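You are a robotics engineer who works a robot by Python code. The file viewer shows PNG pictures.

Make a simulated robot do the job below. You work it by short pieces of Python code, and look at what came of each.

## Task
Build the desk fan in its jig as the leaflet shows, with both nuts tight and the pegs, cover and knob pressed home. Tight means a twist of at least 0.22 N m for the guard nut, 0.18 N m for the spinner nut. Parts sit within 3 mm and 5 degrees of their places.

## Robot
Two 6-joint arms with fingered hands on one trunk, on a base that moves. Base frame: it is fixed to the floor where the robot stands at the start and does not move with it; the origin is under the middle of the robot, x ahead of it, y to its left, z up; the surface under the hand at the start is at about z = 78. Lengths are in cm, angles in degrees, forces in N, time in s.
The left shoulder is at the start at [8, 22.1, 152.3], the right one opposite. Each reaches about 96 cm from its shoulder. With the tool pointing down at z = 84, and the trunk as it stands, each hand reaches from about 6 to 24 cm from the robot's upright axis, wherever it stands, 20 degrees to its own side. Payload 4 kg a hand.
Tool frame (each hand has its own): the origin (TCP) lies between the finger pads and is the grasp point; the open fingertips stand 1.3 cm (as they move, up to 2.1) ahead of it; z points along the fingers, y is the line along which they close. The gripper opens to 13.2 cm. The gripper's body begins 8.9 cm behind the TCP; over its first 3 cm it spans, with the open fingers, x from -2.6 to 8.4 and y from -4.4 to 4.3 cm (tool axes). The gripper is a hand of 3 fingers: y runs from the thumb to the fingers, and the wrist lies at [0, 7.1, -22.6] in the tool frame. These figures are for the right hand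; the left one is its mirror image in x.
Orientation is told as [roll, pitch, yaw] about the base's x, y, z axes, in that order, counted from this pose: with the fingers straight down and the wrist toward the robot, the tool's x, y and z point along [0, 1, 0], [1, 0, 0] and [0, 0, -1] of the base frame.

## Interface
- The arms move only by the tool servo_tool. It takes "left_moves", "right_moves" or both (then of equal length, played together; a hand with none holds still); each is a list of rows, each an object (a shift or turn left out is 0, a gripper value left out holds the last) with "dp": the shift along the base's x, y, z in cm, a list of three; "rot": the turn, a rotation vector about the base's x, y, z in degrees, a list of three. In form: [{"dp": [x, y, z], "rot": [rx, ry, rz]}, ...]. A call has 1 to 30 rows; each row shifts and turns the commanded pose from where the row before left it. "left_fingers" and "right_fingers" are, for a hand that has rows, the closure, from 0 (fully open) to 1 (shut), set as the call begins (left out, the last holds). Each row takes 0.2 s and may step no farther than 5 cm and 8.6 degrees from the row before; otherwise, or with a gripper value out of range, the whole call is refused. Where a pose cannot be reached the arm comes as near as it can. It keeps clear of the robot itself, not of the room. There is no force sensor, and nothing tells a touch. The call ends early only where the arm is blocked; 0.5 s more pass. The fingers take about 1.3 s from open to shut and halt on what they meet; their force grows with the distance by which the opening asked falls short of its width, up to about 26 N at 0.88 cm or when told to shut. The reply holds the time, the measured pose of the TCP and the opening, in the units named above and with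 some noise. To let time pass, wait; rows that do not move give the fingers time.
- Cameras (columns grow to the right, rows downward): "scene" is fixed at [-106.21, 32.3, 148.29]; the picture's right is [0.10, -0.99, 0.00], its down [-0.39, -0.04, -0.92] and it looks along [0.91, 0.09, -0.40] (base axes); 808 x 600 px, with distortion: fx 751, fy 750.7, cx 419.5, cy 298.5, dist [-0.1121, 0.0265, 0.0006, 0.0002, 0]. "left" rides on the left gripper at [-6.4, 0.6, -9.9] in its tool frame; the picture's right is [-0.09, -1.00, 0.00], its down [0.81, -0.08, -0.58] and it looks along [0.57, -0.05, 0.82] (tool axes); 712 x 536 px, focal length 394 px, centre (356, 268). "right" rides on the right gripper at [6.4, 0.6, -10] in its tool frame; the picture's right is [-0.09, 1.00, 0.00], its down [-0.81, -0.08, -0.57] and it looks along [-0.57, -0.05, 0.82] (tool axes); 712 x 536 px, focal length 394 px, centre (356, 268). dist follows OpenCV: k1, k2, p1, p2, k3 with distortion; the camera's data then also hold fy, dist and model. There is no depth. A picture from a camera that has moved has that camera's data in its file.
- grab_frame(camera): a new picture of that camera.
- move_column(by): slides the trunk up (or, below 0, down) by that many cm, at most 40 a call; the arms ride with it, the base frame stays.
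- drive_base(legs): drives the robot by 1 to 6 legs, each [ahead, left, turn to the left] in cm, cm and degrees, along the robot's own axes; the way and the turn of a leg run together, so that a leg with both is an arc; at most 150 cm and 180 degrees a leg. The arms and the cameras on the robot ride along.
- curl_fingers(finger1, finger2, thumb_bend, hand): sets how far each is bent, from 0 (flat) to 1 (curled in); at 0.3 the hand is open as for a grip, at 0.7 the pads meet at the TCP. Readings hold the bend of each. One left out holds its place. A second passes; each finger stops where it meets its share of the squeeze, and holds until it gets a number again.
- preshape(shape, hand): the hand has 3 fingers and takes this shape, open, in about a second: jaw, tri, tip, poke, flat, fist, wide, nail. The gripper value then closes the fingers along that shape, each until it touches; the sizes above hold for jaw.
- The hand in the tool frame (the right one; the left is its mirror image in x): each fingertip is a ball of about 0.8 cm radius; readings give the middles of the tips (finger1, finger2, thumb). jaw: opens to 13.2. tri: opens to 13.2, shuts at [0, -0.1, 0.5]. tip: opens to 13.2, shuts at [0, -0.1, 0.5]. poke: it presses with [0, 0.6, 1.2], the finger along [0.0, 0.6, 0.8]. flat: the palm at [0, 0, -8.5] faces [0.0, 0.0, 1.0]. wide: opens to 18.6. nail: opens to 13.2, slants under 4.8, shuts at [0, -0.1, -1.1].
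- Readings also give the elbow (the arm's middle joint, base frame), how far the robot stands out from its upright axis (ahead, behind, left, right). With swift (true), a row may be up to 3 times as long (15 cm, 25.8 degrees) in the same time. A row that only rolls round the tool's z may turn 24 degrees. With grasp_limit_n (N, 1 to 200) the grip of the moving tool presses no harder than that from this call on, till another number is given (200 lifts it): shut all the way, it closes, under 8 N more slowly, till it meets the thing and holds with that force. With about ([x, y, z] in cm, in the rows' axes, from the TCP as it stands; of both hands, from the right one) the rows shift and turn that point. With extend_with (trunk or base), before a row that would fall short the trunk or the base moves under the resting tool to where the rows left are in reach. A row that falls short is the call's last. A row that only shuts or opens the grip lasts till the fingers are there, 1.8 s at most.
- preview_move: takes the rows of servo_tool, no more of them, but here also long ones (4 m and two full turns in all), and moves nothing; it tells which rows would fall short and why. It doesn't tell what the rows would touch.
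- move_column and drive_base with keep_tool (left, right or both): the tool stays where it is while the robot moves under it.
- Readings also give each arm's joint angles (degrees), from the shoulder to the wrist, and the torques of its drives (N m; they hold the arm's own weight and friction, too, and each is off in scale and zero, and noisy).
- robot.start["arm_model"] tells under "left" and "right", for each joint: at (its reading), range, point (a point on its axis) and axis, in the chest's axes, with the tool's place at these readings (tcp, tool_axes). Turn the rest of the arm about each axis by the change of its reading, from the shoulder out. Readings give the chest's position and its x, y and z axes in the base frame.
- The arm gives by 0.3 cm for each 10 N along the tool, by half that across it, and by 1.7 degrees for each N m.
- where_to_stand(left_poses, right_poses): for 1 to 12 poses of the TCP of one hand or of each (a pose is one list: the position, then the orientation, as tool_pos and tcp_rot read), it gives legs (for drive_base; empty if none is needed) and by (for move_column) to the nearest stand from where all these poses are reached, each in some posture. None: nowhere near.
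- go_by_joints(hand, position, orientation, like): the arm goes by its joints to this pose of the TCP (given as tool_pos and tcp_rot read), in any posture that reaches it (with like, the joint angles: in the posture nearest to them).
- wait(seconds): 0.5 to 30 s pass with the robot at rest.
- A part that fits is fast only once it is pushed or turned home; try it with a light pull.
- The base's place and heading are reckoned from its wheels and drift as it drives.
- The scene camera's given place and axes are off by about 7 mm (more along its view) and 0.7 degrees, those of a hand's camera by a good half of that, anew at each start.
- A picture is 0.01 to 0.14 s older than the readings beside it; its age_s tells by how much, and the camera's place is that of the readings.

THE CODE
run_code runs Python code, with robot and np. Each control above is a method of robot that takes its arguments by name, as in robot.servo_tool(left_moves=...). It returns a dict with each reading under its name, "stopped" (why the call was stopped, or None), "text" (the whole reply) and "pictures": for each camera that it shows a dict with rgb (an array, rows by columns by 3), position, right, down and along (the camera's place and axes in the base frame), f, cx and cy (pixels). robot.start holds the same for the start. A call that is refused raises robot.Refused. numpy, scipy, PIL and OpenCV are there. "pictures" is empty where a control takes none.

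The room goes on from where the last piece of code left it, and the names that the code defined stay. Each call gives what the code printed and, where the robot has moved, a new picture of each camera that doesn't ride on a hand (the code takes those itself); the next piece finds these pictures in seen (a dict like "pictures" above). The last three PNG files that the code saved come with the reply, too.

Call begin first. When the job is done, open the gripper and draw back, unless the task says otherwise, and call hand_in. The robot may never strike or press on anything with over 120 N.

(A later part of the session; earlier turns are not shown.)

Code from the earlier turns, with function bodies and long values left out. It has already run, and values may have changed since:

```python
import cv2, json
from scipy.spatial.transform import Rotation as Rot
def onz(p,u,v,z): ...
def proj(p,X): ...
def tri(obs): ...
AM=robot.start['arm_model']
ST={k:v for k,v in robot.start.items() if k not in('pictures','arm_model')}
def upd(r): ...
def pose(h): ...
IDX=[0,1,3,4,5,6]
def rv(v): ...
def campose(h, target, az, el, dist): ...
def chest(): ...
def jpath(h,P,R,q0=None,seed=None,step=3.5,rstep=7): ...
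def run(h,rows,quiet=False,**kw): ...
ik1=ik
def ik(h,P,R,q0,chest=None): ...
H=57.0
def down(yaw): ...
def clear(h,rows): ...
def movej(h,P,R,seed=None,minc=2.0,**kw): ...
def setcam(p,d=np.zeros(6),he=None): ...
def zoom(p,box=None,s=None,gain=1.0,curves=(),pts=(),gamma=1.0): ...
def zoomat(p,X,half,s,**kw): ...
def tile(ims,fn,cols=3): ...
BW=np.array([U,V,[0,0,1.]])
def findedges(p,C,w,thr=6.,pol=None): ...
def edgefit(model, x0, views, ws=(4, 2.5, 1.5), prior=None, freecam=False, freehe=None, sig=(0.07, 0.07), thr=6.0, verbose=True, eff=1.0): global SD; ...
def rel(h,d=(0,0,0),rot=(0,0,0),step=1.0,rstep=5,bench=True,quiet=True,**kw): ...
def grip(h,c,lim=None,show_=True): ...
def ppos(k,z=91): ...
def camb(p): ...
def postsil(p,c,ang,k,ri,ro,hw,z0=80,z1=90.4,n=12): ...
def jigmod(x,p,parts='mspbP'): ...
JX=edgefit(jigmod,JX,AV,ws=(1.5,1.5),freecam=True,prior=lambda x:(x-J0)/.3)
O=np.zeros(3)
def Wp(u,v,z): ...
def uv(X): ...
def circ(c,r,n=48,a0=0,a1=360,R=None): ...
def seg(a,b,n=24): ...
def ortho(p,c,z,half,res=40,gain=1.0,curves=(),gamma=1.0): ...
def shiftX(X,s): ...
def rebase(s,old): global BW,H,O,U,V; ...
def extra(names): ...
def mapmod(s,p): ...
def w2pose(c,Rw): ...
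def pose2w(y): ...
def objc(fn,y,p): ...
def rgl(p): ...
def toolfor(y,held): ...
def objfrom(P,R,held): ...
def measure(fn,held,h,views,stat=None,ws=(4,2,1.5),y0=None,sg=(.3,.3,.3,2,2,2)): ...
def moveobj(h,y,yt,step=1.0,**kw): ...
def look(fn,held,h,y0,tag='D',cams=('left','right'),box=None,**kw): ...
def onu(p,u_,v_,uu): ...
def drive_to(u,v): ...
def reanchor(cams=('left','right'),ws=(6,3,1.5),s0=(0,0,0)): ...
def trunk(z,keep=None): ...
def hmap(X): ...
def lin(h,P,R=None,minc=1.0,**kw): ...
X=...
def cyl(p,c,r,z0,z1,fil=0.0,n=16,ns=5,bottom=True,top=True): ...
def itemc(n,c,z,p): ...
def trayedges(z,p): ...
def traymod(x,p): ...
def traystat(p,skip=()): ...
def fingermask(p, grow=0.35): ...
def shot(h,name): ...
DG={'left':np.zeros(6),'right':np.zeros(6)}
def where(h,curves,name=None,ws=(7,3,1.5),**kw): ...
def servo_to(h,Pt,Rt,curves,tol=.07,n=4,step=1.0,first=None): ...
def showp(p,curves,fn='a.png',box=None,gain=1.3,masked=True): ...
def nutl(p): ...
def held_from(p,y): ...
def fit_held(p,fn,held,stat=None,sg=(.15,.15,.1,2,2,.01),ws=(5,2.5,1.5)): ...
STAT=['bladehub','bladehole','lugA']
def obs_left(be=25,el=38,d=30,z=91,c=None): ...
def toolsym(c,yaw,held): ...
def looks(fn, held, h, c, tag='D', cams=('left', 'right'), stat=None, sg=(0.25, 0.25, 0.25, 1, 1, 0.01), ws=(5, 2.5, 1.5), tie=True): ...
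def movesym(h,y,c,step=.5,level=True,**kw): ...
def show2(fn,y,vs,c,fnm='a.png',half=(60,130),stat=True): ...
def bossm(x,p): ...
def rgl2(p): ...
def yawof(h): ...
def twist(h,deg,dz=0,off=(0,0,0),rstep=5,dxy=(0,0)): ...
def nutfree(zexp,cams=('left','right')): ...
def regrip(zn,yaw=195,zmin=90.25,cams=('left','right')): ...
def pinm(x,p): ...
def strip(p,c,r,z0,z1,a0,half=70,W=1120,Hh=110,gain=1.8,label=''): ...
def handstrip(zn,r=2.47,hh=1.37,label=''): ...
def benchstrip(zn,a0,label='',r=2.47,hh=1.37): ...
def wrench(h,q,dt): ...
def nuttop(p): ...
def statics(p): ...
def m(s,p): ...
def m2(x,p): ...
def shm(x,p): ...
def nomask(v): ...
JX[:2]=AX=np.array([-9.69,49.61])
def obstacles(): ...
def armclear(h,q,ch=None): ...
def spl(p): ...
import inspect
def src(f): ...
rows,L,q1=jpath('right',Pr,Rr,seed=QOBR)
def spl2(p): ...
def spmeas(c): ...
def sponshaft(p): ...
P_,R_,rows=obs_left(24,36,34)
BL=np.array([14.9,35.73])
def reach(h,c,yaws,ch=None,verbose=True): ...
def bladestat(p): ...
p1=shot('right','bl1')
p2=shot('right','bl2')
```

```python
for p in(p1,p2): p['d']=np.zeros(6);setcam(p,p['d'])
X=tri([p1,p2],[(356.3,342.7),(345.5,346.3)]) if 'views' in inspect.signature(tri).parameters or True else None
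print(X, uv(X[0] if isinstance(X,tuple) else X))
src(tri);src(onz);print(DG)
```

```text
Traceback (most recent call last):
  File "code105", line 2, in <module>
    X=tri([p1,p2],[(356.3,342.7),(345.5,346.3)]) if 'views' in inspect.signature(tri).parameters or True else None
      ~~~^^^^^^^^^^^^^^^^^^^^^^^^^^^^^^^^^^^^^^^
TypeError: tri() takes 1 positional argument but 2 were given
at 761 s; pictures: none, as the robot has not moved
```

```python
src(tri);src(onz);print(DG);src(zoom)
print(tri([(p1,(356.3,342.7)),(p2,(345.5,346.3))]))
```

```text
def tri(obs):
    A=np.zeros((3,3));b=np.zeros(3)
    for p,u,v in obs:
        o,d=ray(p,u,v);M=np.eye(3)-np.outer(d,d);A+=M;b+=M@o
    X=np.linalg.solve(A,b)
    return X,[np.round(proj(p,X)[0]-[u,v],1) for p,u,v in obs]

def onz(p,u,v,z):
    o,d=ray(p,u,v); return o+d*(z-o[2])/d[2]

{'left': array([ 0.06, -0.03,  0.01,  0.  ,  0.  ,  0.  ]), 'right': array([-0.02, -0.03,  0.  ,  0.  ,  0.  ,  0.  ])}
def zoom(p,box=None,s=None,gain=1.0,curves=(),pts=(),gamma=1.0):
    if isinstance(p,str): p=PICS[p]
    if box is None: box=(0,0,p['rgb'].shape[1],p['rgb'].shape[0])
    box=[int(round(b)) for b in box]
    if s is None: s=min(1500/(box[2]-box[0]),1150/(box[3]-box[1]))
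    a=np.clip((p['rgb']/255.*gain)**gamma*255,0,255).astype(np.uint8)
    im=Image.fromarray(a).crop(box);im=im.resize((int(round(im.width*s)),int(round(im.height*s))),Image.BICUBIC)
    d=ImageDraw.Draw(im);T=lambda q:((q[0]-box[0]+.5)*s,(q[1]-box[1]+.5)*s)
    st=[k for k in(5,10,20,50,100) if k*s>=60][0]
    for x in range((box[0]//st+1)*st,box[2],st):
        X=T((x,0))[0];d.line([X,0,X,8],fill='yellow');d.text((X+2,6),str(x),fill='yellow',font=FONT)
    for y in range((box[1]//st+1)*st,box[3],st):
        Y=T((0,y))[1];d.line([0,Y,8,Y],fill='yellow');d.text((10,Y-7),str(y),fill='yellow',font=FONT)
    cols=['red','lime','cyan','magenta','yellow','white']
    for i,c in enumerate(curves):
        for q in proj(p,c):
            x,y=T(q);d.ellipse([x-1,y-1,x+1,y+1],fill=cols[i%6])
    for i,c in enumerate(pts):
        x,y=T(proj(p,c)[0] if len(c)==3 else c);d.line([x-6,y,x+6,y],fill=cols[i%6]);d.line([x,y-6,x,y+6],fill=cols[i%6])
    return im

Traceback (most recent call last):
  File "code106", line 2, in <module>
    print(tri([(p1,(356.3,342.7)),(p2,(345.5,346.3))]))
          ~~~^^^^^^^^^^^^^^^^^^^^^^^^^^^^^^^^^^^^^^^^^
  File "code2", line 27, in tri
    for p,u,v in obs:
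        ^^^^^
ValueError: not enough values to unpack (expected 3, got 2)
at 761 s; pictures: none, as the robot has not moved
```

```python
X,res=tri([(p1,356.3,342.7),(p2,345.5,346.3)]);print(uv(X),res)
Pv,Rv=campose('right',Wp(*BL,80),135+H-90,38,24)
print(uv(Pv));rows,L,q1=jpath('right',Pv,Rv);print(q1,clear('right',rows))
lin('right',Wp(*BL,92),down(135),step=2.5)
rows,L,q1=jpath('right',Pv,Rv);print(q1,clear('right',rows))
```

```text
[14.54 35.92 80.7 ] [array([ 0.6, -1.2]), array([0.7, 1.3])]
[21.88 28.8  87.1 ]
Traceback (most recent call last):
  File "code107", line 3, in <module>
    print(uv(Pv));rows,L,q1=jpath('right',Pv,Rv);print(q1,clear('right',rows))
                            ~~~~~^^^^^^^^^^^^^^^
  File "code10", line 10, in jpath
    if e>.05: raise Exception('no ik %s %s'%(q1,e))
              ^^^^^^^^^^^^^^^^^^^^^^^^^^^^^^^^^^^^^
Exception: no ik [  29.9   -43.27    0.    105.04   10.88  -18.09 -172.  ] 1.6290296785404927
at 761 s; pictures: none, as the robot has not moved
```

```python
def hubl(p): return [circ([0,0,0],1.81,50),circ([0,0,0],.41,20)]
y0=np.r_[14.54,35.92,80.62,0,0,0]
yb=edgefit(lambda y,p:objc(hubl,y,p),y0,[p1,p2],ws=(6,3,1.5),freecam=True,prior=lambda y:(y-y0)/(1,1,.03,.01,.01,.01),sig=(.05,.1));print(yb,p1['d'],p2['d'])
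tile([ortho(p,yb[:2],79.4,9,43,gain=1.2) for p in(p1,p2)],'a.png',2)
```

```text
n [70, 68] med [0.22 0.26]
[14.56 35.9  80.65  0.    0.   -0.  ] [-0.    0.06 -0.06  0.02 -0.03 -0.01] [ 0.   -0.06 -0.02 -0.07  0.   -0.02]
at 761 s; pictures: a.png
```

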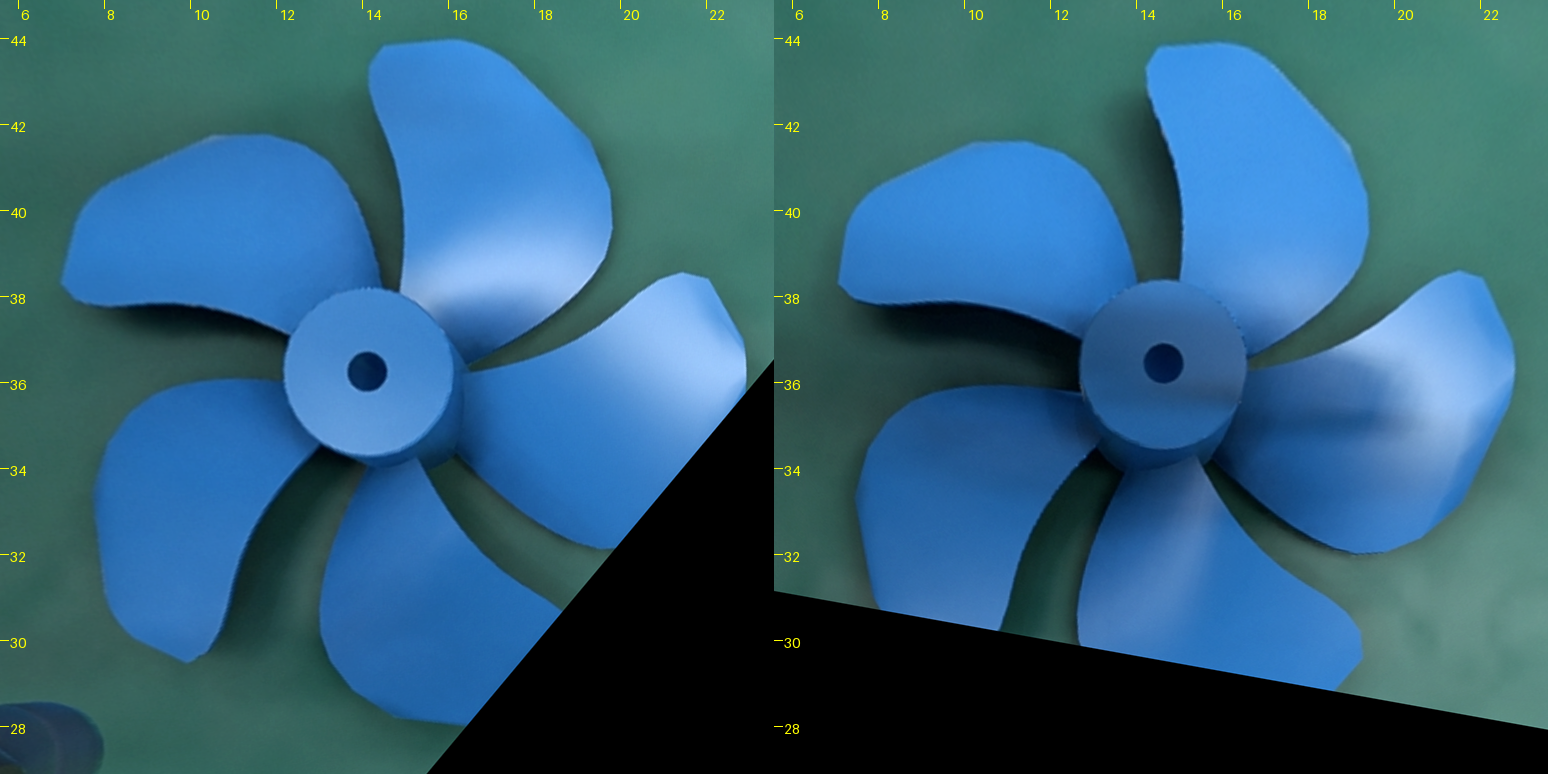

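```python
from scipy.interpolate import CubicSpline
RK=np.array([1.9,3.0,4.5,6.0,7.2])
def vanes(x,n=22,r0=2.0,r1=7.1):
    r=np.linspace(r0,r1,n);L=[]
    for k in range(5):
        for e in(0,1):
            th=CubicSpline(RK,x[10*e:10*e+5])(r)+72*k;z=CubicSpline(RK,x[10*e+5:10*e+10])(r)
            L.append(np.stack([r*np.cos(np.radians(th)),r*np.sin(np.radians(th)),z],1))
    return L
def vmod(x,p):
    out=[]
    for L in vanes(x):
        C=(L+yb[:3])@BW+O;out.append(C)
    return out
def hubmask(p):
    m=p['mask'].astype(np.uint8).copy()
    q=proj(p,circ(yb[:3],1.95,40)).astype(np.int32);cv2.fillPoly(m,[q],0);p['mask']=m.astype(bool)
for p in(p1,p2): hubmask(p)
x0=np.r_[10,10,13,18,21, [-.9]*5, -42,-40,-38,-37,-22, [-2.1]*5].astype(float)
pri=lambda x:np.r_[(x-x0)/np.tile(np.repeat([15,1.],5),2)]
xv=edgefit(vmod,x0,[p1,p2],ws=(12,8,5,3,1.5),prior=pri);print(xv.reshape(4,5))
tile([zoom(p,(130,190,570,536),1.77,gain=1.3,curves=[np.concatenate(vmod(xv,p))]) for p in(p1,p2)],'a.png',2)
```

```text
n [198, 199] med [0.23 0.15]
[[  7.07   9.02  12.76  18.72  20.72]
 [ -0.98  -0.97  -0.94  -0.92  -1.01]
 [-43.93 -44.31 -42.13 -37.61 -28.15]
 [ -2.35  -2.37  -2.41  -2.4   -2.34]]
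at 761 s; pictures: a.png
```

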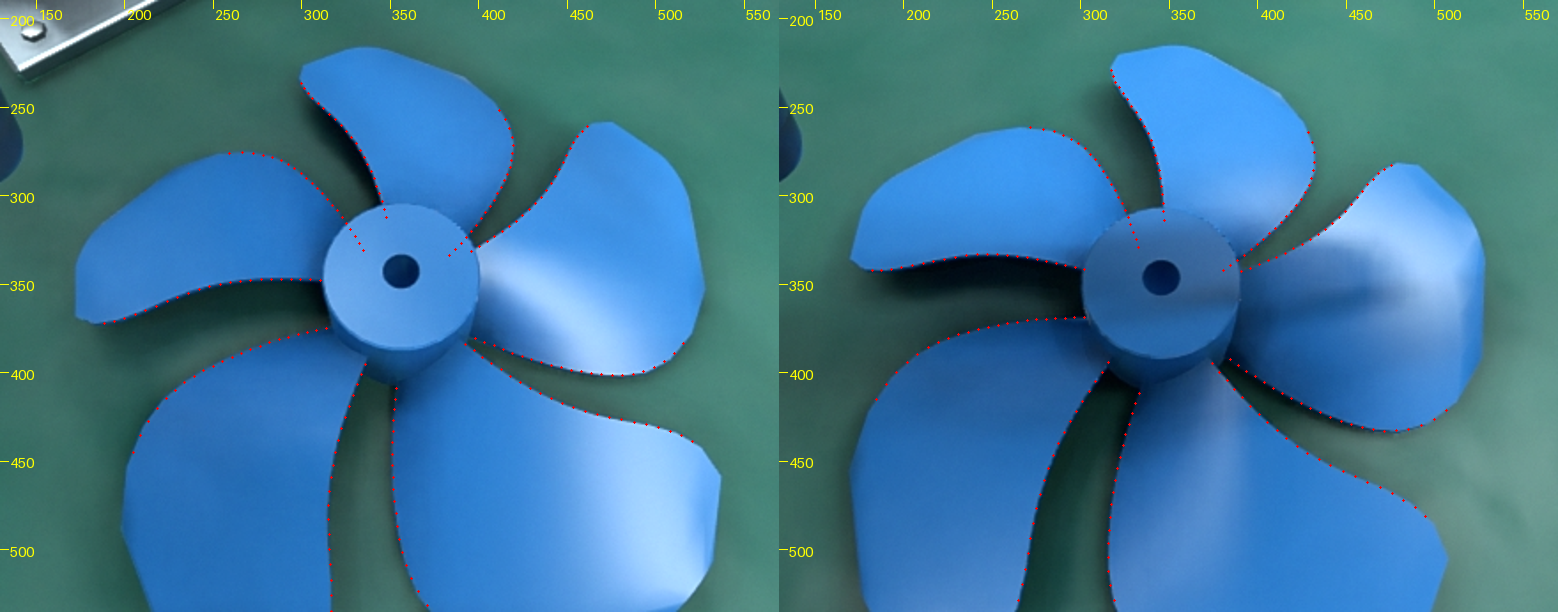

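```python
STAT=[s for s in STAT if not s.startswith('blade')]
HB=2.62
XV=xv.copy()
def bladel(p):
    # local origin: bottom of the hub
    L=[circ([0,0,HB],1.81,50),circ([0,0,HB],.41,20)]
    cam=camb(p)
    for V_ in vanes(XV,16,2.6,7.1):
        V_=V_+[0,0,HB];s=(HB-V_[:,2])/(cam[2]-V_[:,2]);t=V_[:,:2]+(cam[:2]-V_[:,:2])*s[:,None]
        L.append(V_@BW+O)
    return L
YB=np.r_[yb[:2],yb[2]-HB,0,0,0]
def bstat(p): return objc(bladel,YB,p)
grip('right',1-4.5/13.2,10)
R_=down(130);Pt=Wp(YB[0],YB[1],YB[2]+HB)-R_@np.array([0,.16,0])
lin('right',Pt+[0,0,3],R_,step=1.5)
DG['right']=np.zeros(6)
P,R,p=servo_to('right',Pt+[0,0,2],R_,bstat)
showp(p,bstat(p));print(uv(P),uv(pose('right')[0]))
```

```text
grip 0.6590909090909091 open 4.42 [0.56, 0.56, 0.57] [[1.21, 2.96, 0.61], [-1.17, 2.99, 0.59], [0.03, -3.09, 0.41]]
 err [-0.08  0.04  0.94] [-0.26  0.23 -0.27]
 err [-0.   -0.01 -0.02] [0.44 0.18 0.22]
[14.68 35.99 82.63] [14.77 35.98 82.69]
at 767 s; pictures: scene, a.png
```

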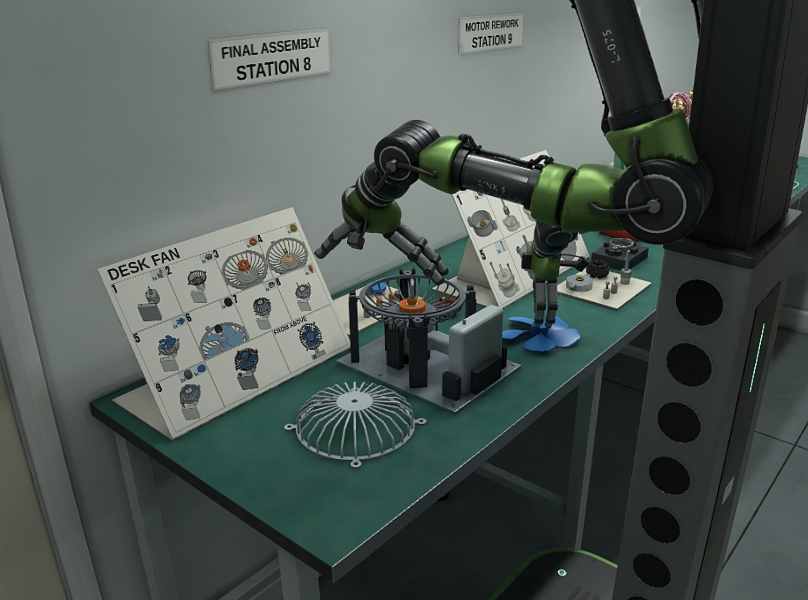

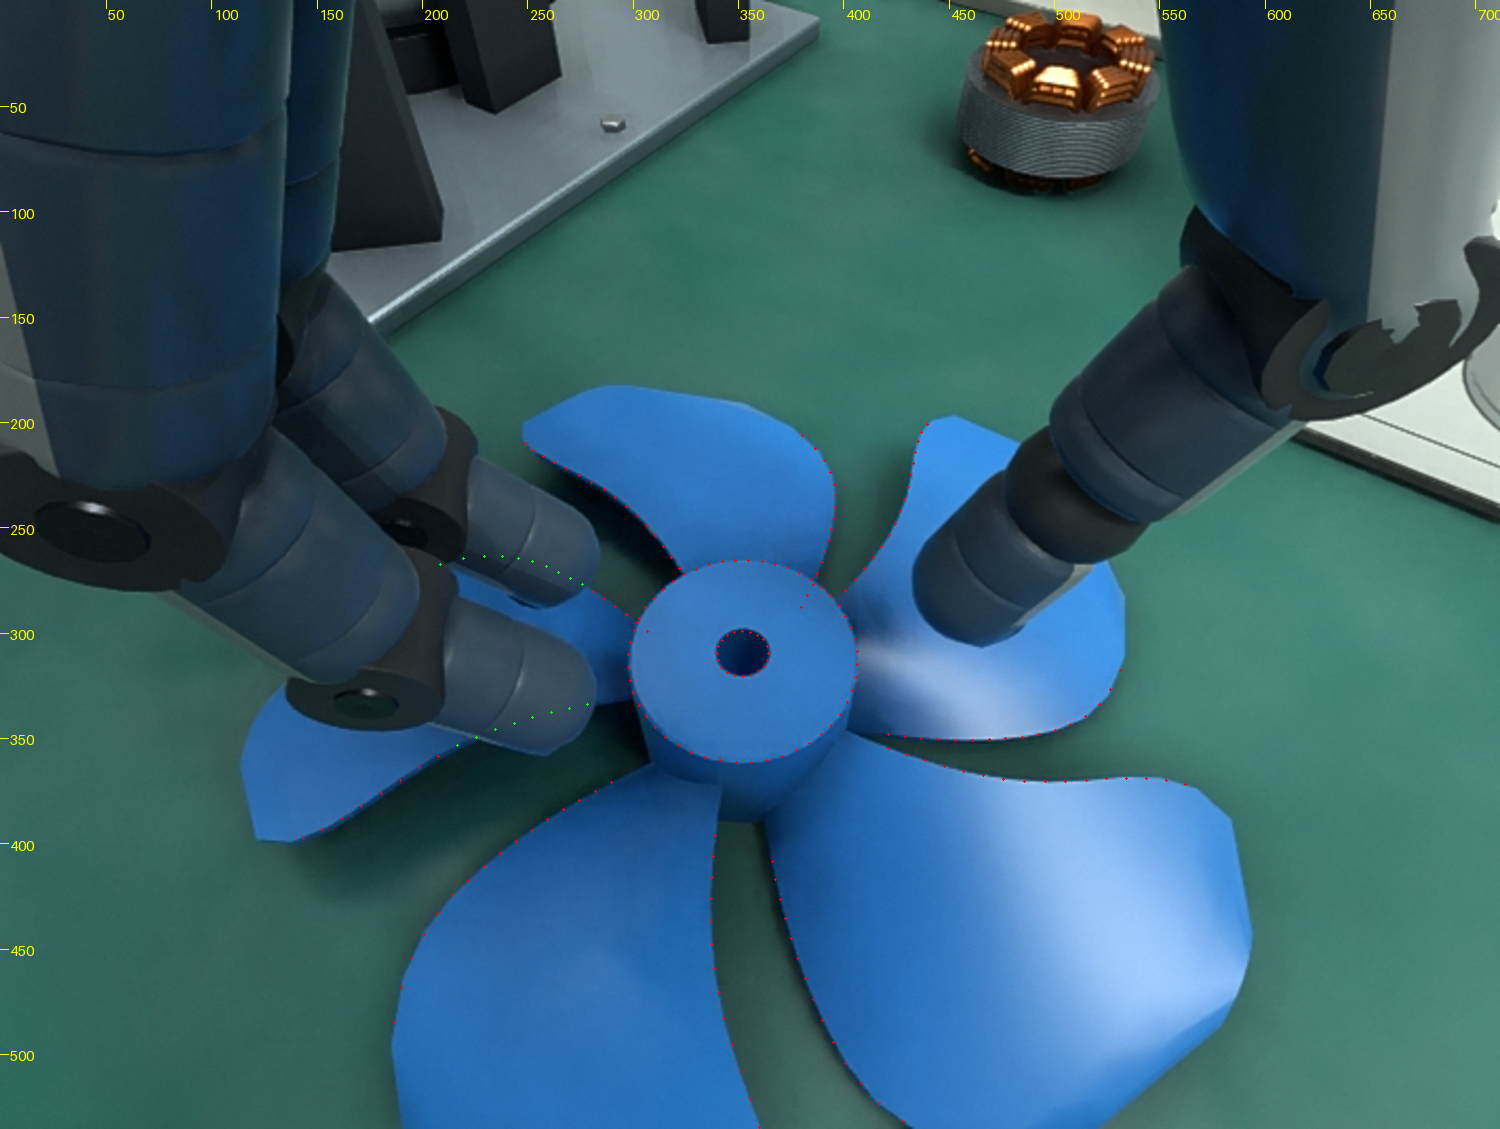

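```python
P,R,p=servo_to('right',Pt+[0,0,.1],R_,bstat,first=(P,R,p),n=3,step=.5)
grip('right',1,8)
P,R,p=where('right',bstat);print(uv(P),uv(pose('right')[0]))
HELDB=held_from(p,YB);print(HELDB[0],HELDB[1][:,2]*57.3)
showp(p,bstat(p));
```

```text
err [-0.   -0.01  1.88] [0.44 0.18 0.22]
 err [ 0.17  0.14 -0.08] [-0.07  0.19 -0.6 ]
 err [-0.19 -0.11  0.06] [-0.13  0.01 -0.94]
grip 1 open 2.77 [0.61, 0.62, 0.62] [[1.2, 2.23, 0.51], [-1.28, 2.23, 0.52], [-0.03, -2.23, 0.44]]
[14.68 35.9  80.88] [14.5  35.88 80.91]
[-0.08  0.08  2.85] [  0.15   0.39 -57.3 ]
at 772 s; pictures: scene, a.png
```

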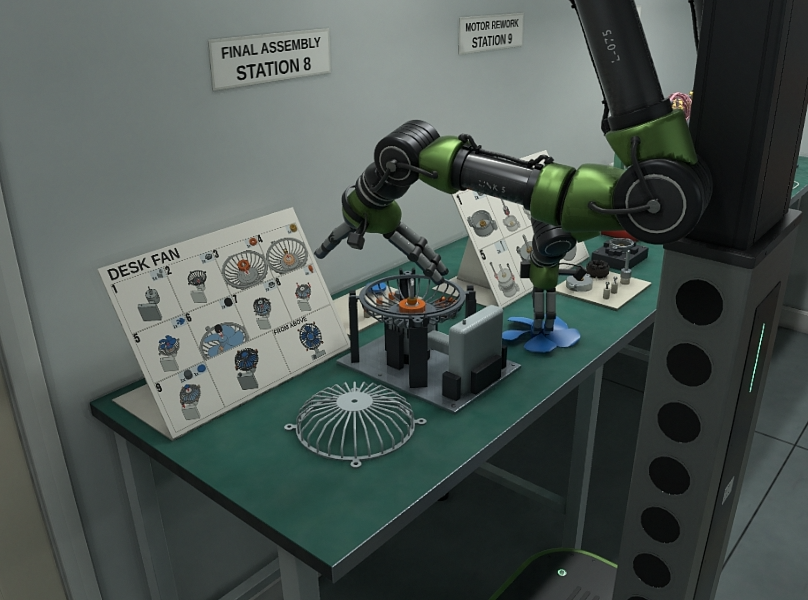

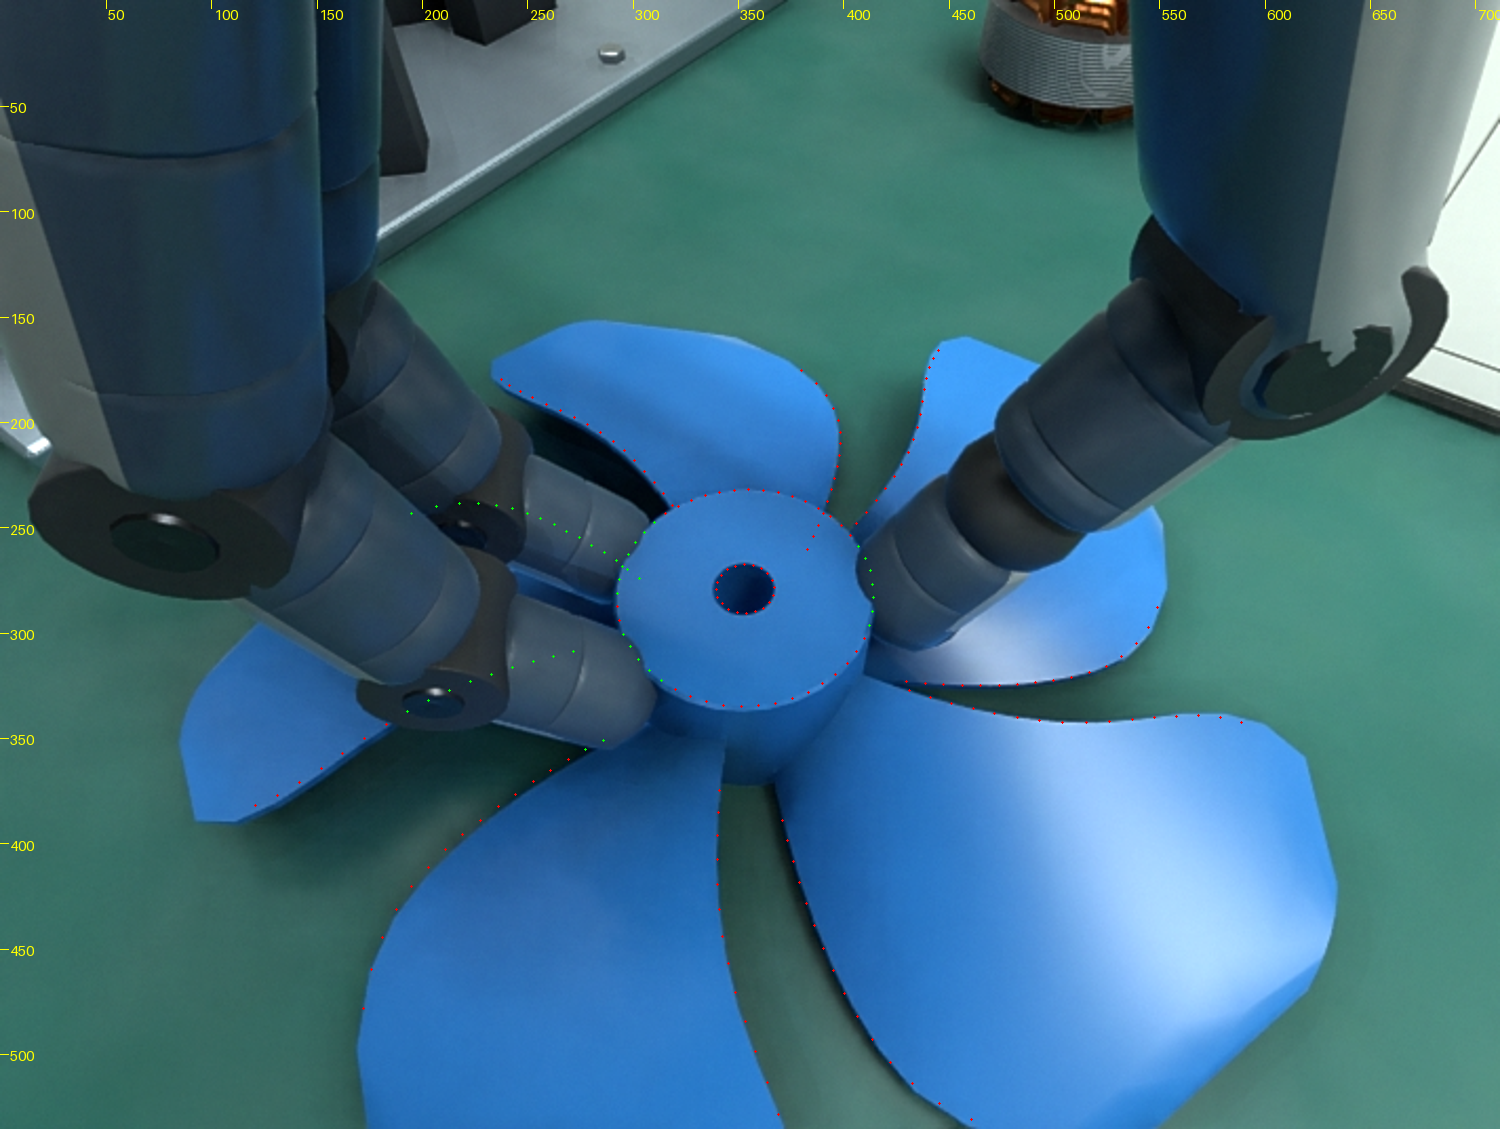

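```python
def bheld(nm,held):
    p=shot('right',nm);p['d']=np.zeros(6);setcam(p,p['d'])
    hd,y=fit_held(p,bladel,held,sg=(.3,.3,.3,4,4,4),ws=(6,3,2,1.5));print('lean',rv(y[3:])[:2,2]*57.3,ST['right_opening']);return hd,y,p
HELDB,y,p=bheld('bh0',HELDB)
rel('right',(0,0,1.5),step=.4)
HELDB,y,p=bheld('bh1',HELDB)
showp(p,objc(bladel,y,p));
```

```text
n [174] med [0.19]
held [0.05 0.09 2.69] axis [  0.12   0.92 -57.29] pose [14.4  35.82 78.12  0.62 -0.7   1.93]
lean [-0.69 -0.63] 2.77
n [174] med [0.19]
held [0.05 0.09 2.69] axis [  0.17   0.93 -57.29] pose [14.47 35.85 79.67  0.63 -0.66  1.89]
lean [-0.65 -0.64] 2.77
at 774 s; pictures: scene, a.png
```

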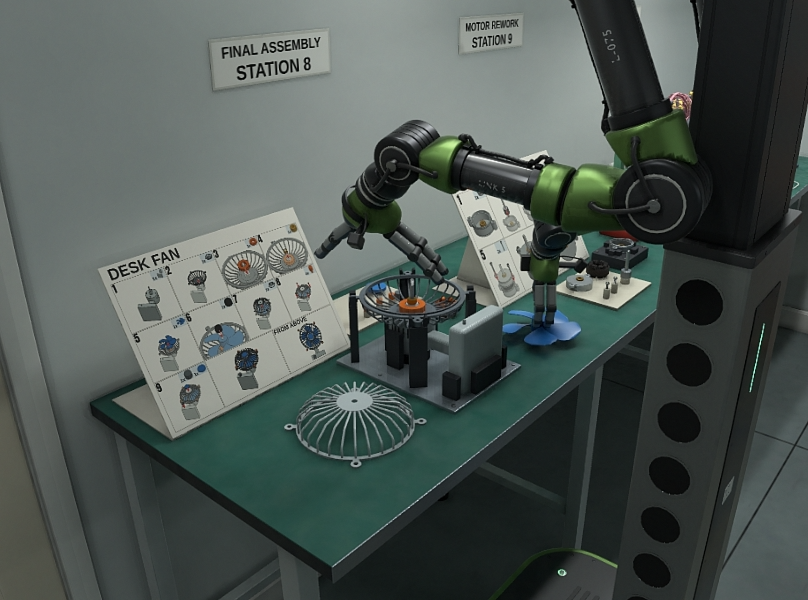

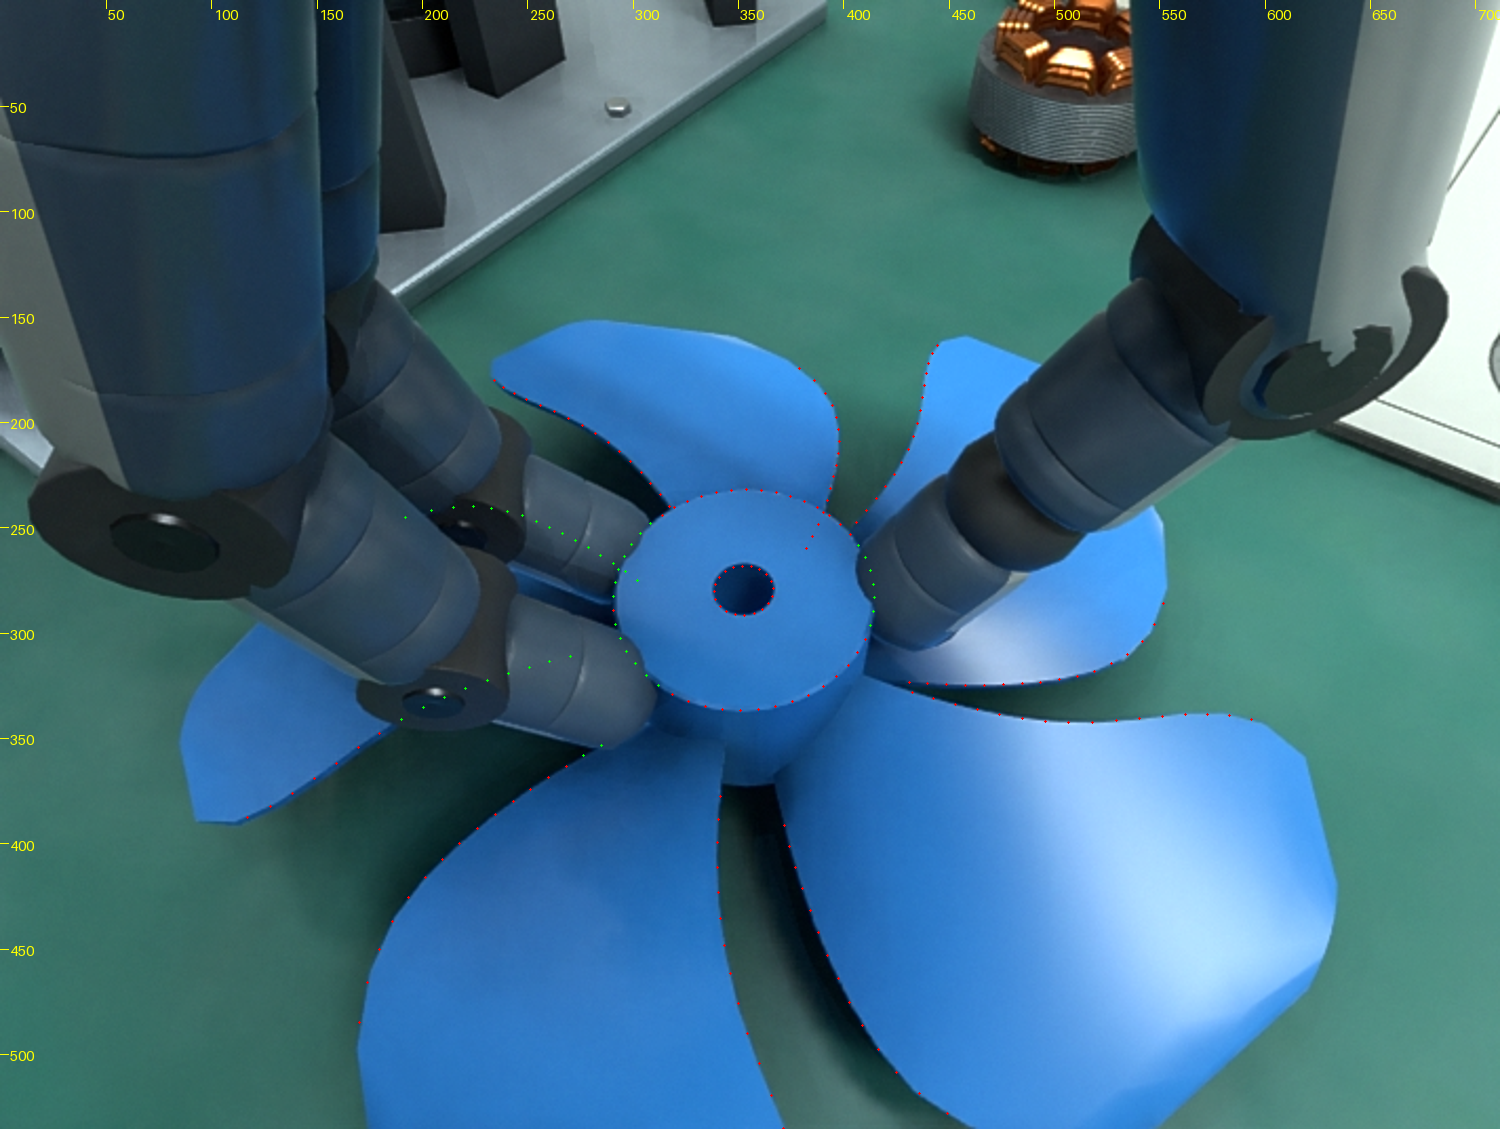

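```python
_findedges0=findedges
def bluemask(p,grow=5):
    a=p['rgb'].astype(int);b=((a[...,2]-a[...,0]>45)&(a[...,2]>a[...,1]+18)).astype(np.uint8)
    b=cv2.morphologyEx(b,cv2.MORPH_OPEN,np.ones((3,3),np.uint8))
    return cv2.dilate(b,np.ones((2*grow+1,2*grow+1),np.uint8))>0
def findedges(p,C,w,thr=6.,pol=None):
    if isinstance(pol,str):
        ok,m,n,wt=_findedges0(p,C,w,thr,None)
        if 'smask' not in p: p['smask']=~bluemask(p)
        q=np.round(proj(p,C)).astype(int);ok=ok&p['smask'][np.clip(q[:,1],0,535),np.clip(q[:,0],0,711)]
        return ok,m,n,wt
    return _findedges0(p,C,w,thr,pol)
def statB(p): return [c if isinstance(c,tuple) else (c,'s') for c in statics(p)]
lin('right',Wp(*BL,103),down(135),step=1.5)
Pt,Rt=toolsym([*AX,98.5],145,HELDB)
lin('right',Pt+[0,0,1.5],Rt,step=1.5)
lin('right',Pt,Rt,step=1.)
H2,y,p=bheld('bh2',HELDB)
DG['right']=np.zeros(6)
y,vs=looks(bladel,H2,'right',[*AX,98.5],stat=statB,sg=(.25,.25,.25,1,1,1))
tile([showp(p,objc(bladel,y,p)+statB(p),None,box=None).resize((780,587)) for p in vs],'a.png',2)
```

```text
n [175] med [0.26]
held [-0.    0.04  2.69] axis [  1.43   0.1  -57.28] pose [-9.61 49.55 98.55  0.44  1.23 16.71]
lean [ 1.28 -0.25] 2.84
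part [-9.62 49.54 98.48] off [ 0.07 -0.07 -0.02] lean [ 1.36 -0.23] | by hand [ 0.03 -0.02 -0.03] sd [0.01 0.01 0.01]
at 785 s; pictures: scene, a.png
```

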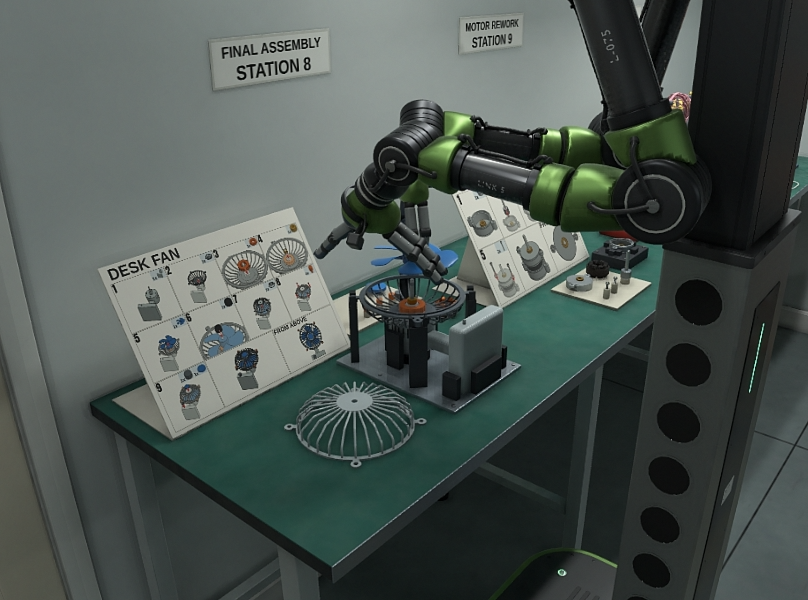

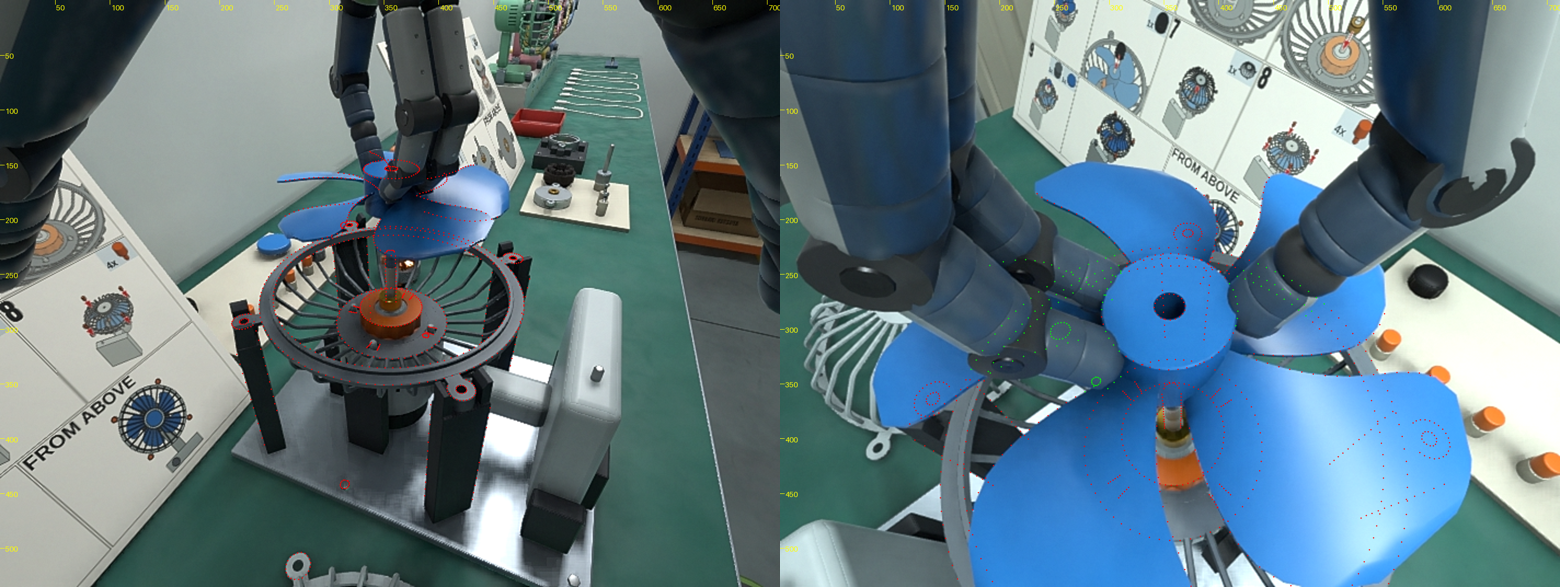

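```python
HELDB=H2
def blook(c,show=False):
    global HELDB
    y,vs=looks(bladel,HELDB,'right',c,stat=statB,sg=(.25,.25,.25,1.5,1.5,1.5))
    HELDB=held_from(vs[1],y);print('   held',HELDB[0],HELDB[1][:2,2]*57.3,ST['right_opening'])
    return y,vs
c=[*AX,95.6]
movesym('right',y,c,step=.6)
y,vs=blook(c)
c=[*AX,95.3]
movesym('right',y,c,step=.3)
y,vs=blook(c)
tile([zoomat(p,Wp(*AX,95),h_,780/2/h_,gain=1.4,curves=[np.concatenate(objc(bladel,y,p)),np.concatenate(jigmod(JX,p,'s'))]) for p,h_ in zip(vs,(130,110))],'a.png',2)
```

```text
part [-9.72 49.73 95.53] off [-0.03  0.12 -0.07] lean [ 0.1  -0.33] | by hand [-0.07  0.16 -0.1 ] sd [0.01 0.01 0.01]
   held [0.02 0.05 2.65] [ 1.42 -0.11] 2.84
part [-9.61 49.54 95.28] off [ 0.08 -0.07 -0.02] lean [-1.41  0.29] | by hand [ 0.01 -0.07 -0.03] sd [0.01 0.01 0.01]
   held [0.06 0.04 2.66] [0.35 0.64] 2.8
at 789 s; pictures: scene, a.png
```

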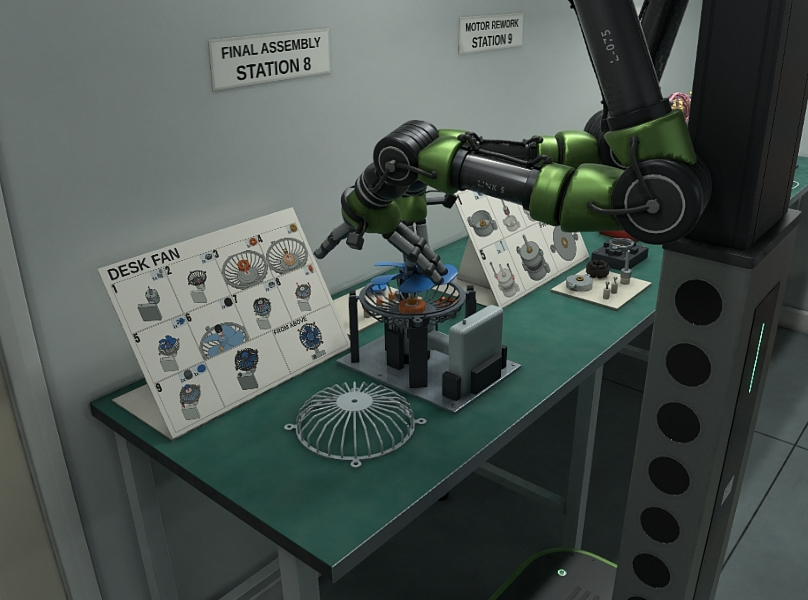

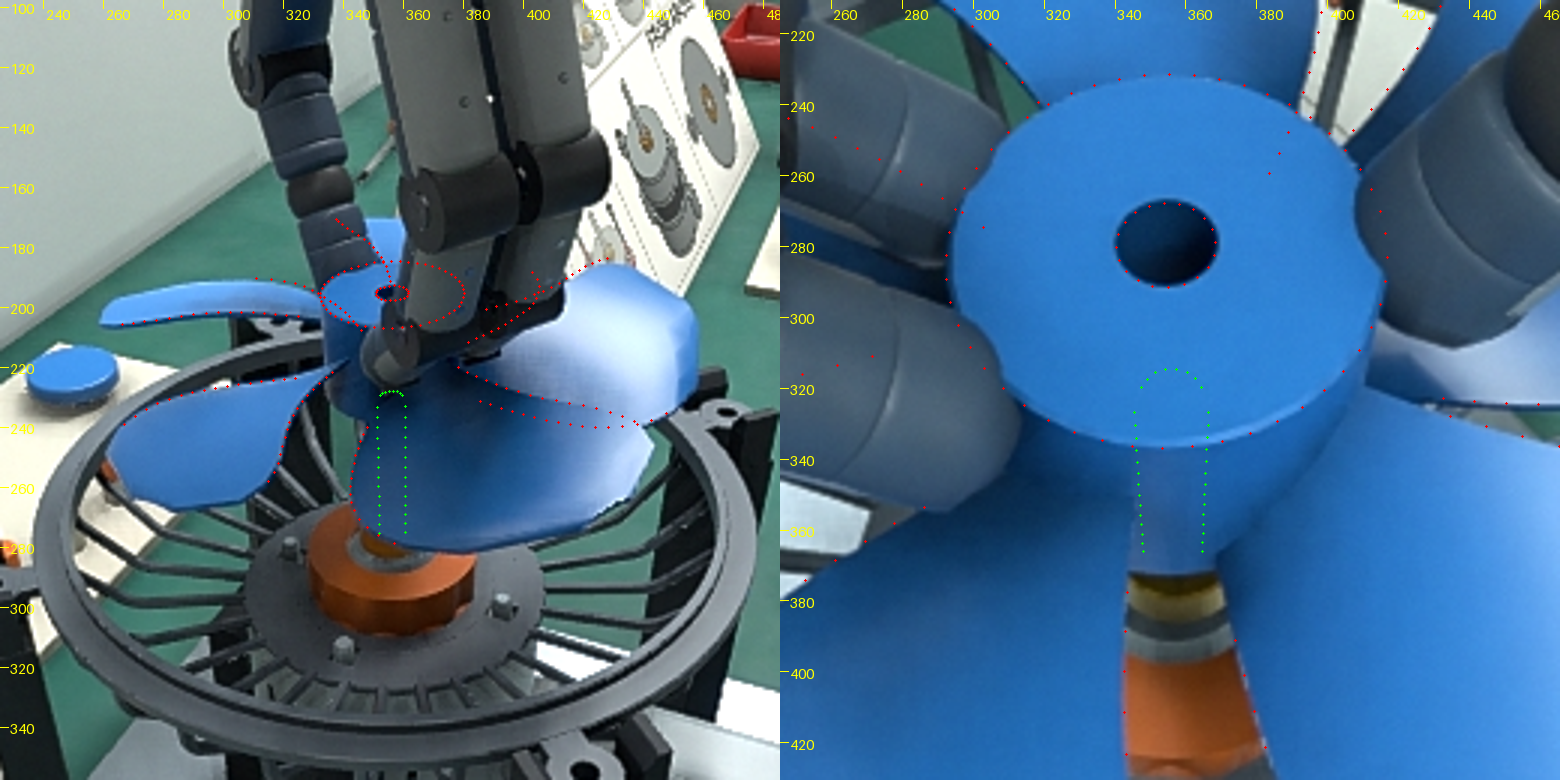

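```python
def bmove(y,c,k=1.0,step=.2):
    a=rv(y[3:])[:,2];w=np.cross(a,[0,0,1.])*k
    yt=np.r_[c,(Rot.from_rotvec(w)*Rot.from_rotvec(y[3:],degrees=True)).as_rotvec(degrees=True)]
    return moveobj('right',y,yt,step=step)
c=[*AX,95.15]
for i in range(4):
    bmove(y,c,.6)
    y,vs=blook(c)
    if np.linalg.norm(y[:2]-AX)<.045 and np.linalg.norm(rv(y[3:])[:2,2])*57.3<.9: break
tile([zoomat(p,Wp(*AX,95),h_,780/2/h_,gain=1.4,curves=[np.concatenate(objc(bladel,y,p)),np.concatenate(jigmod(JX,p,'s'))]) for p,h_ in zip(vs,(110,200))],'a.png',2)
```

```text
part [-9.7  49.56 95.16] off [-0.01 -0.05  0.01] lean [-0.68  0.54] | by hand [-0.04 -0.02  0.03] sd [0.01 0.01 0.01]
   held [0.08 0.05 2.66] [-0.11  0.46] 2.8
part [-9.72 49.61 95.09] off [-0.03 -0.   -0.06] lean [-0.35  0.28] | by hand [-0.05  0.02 -0.05] sd [0.01 0.01 0.01]
   held [0.08 0.05 2.66] [-0.08  0.39] 2.8
at 792 s; pictures: scene, a.png
```

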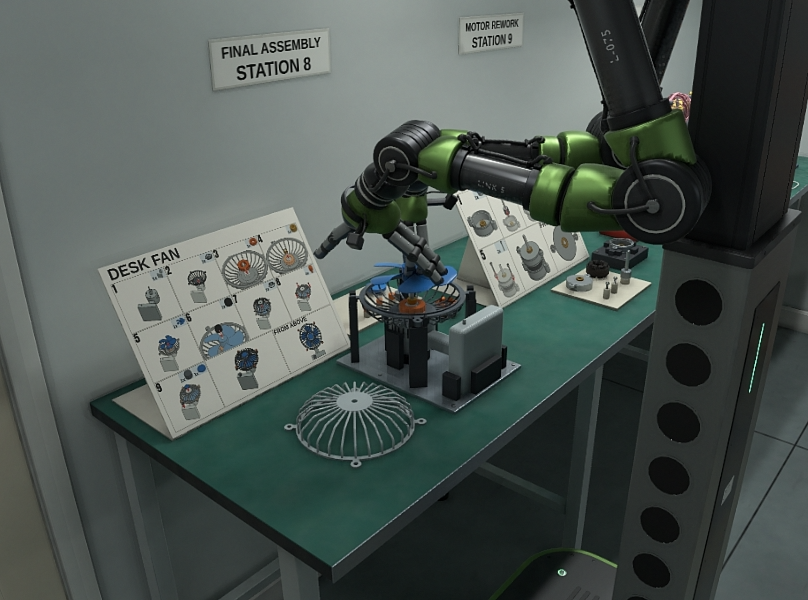

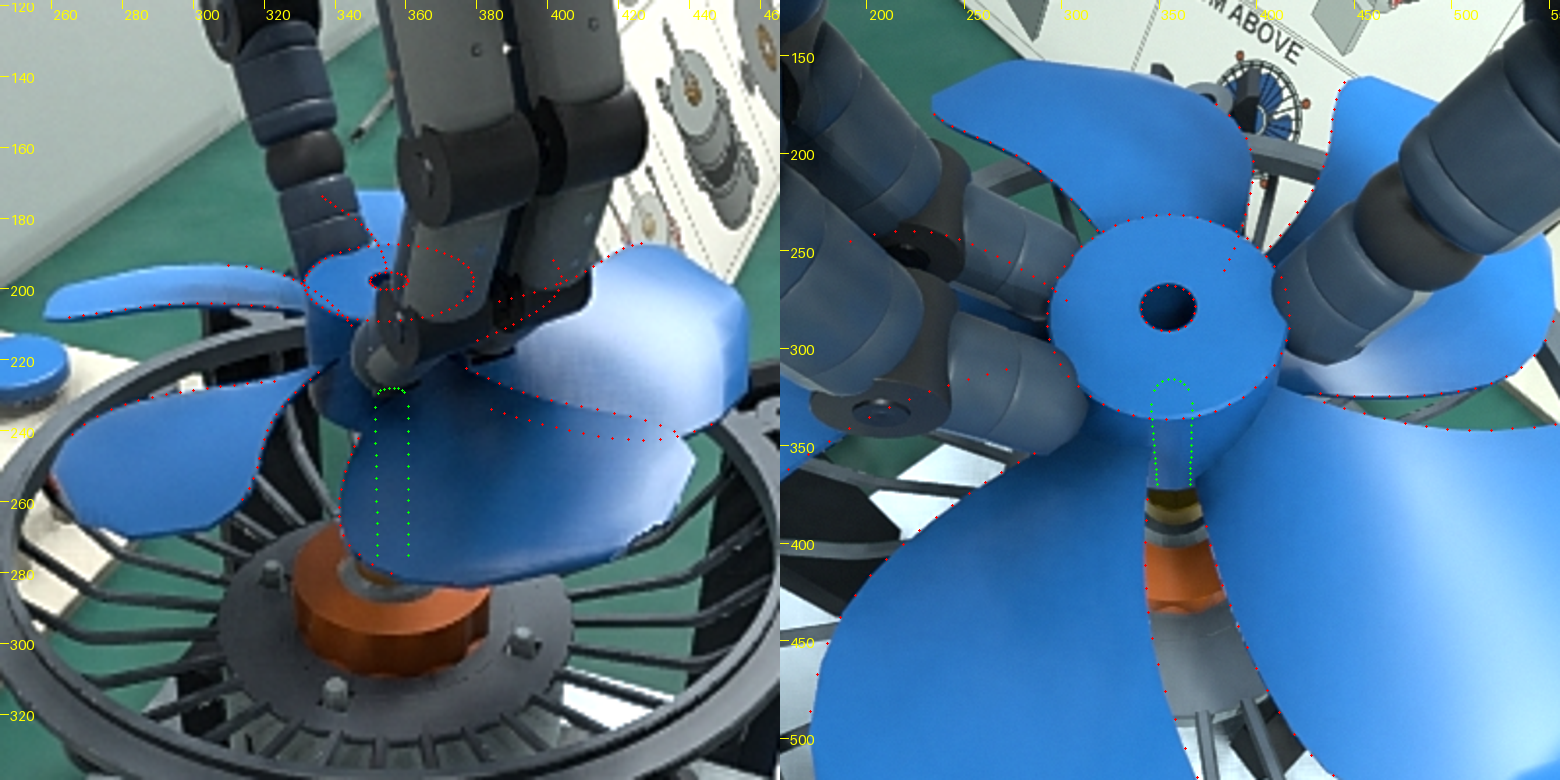

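```python
for z in [94.75,94.35,93.7,92.8]:
    c=[*AX,z]
    bmove(y,c,.4)
    y,vs=blook(c)
    if abs(y[2]-z)>.16 or np.linalg.norm(rv(y[3:])[:2,2])*57.3>2.5: print('halt');break
tile([zoomat(p,Wp(*AX,94),h_,780/2/h_,gain=1.4,curves=[np.concatenate(objc(bladel,y,p)),np.concatenate(jigmod(JX,p,'s'))]) for p,h_ in zip(vs,(110,120))],'a.png',2)
```

```text
part [-9.71 49.64 94.8 ] off [-0.02  0.03  0.05] lean [-0.27  0.26] | by hand [-0.05  0.04  0.06] sd [0.01 0.01 0.01]
   held [0.07 0.05 2.67] [-0.03  0.4 ] 2.8
part [-9.66 49.62 94.44] off [0.03 0.01 0.09] lean [-0.04 -0.07] | by hand [0.02 0.02 0.1 ] sd [0.01 0.01 0.01]
   held [0.07 0.05 2.68] [0.01 0.47] 2.8
part [-9.69 49.58 93.5 ] off [-0.   -0.03 -0.2 ] lean [-0.07 -0.06] | by hand [-0.01 -0.02 -0.19] sd [0.01 0.01 0.01]
   held [0.07 0.05 2.68] [-0.02  0.45] 2.8
halt
at 798 s; pictures: scene, a.png
```

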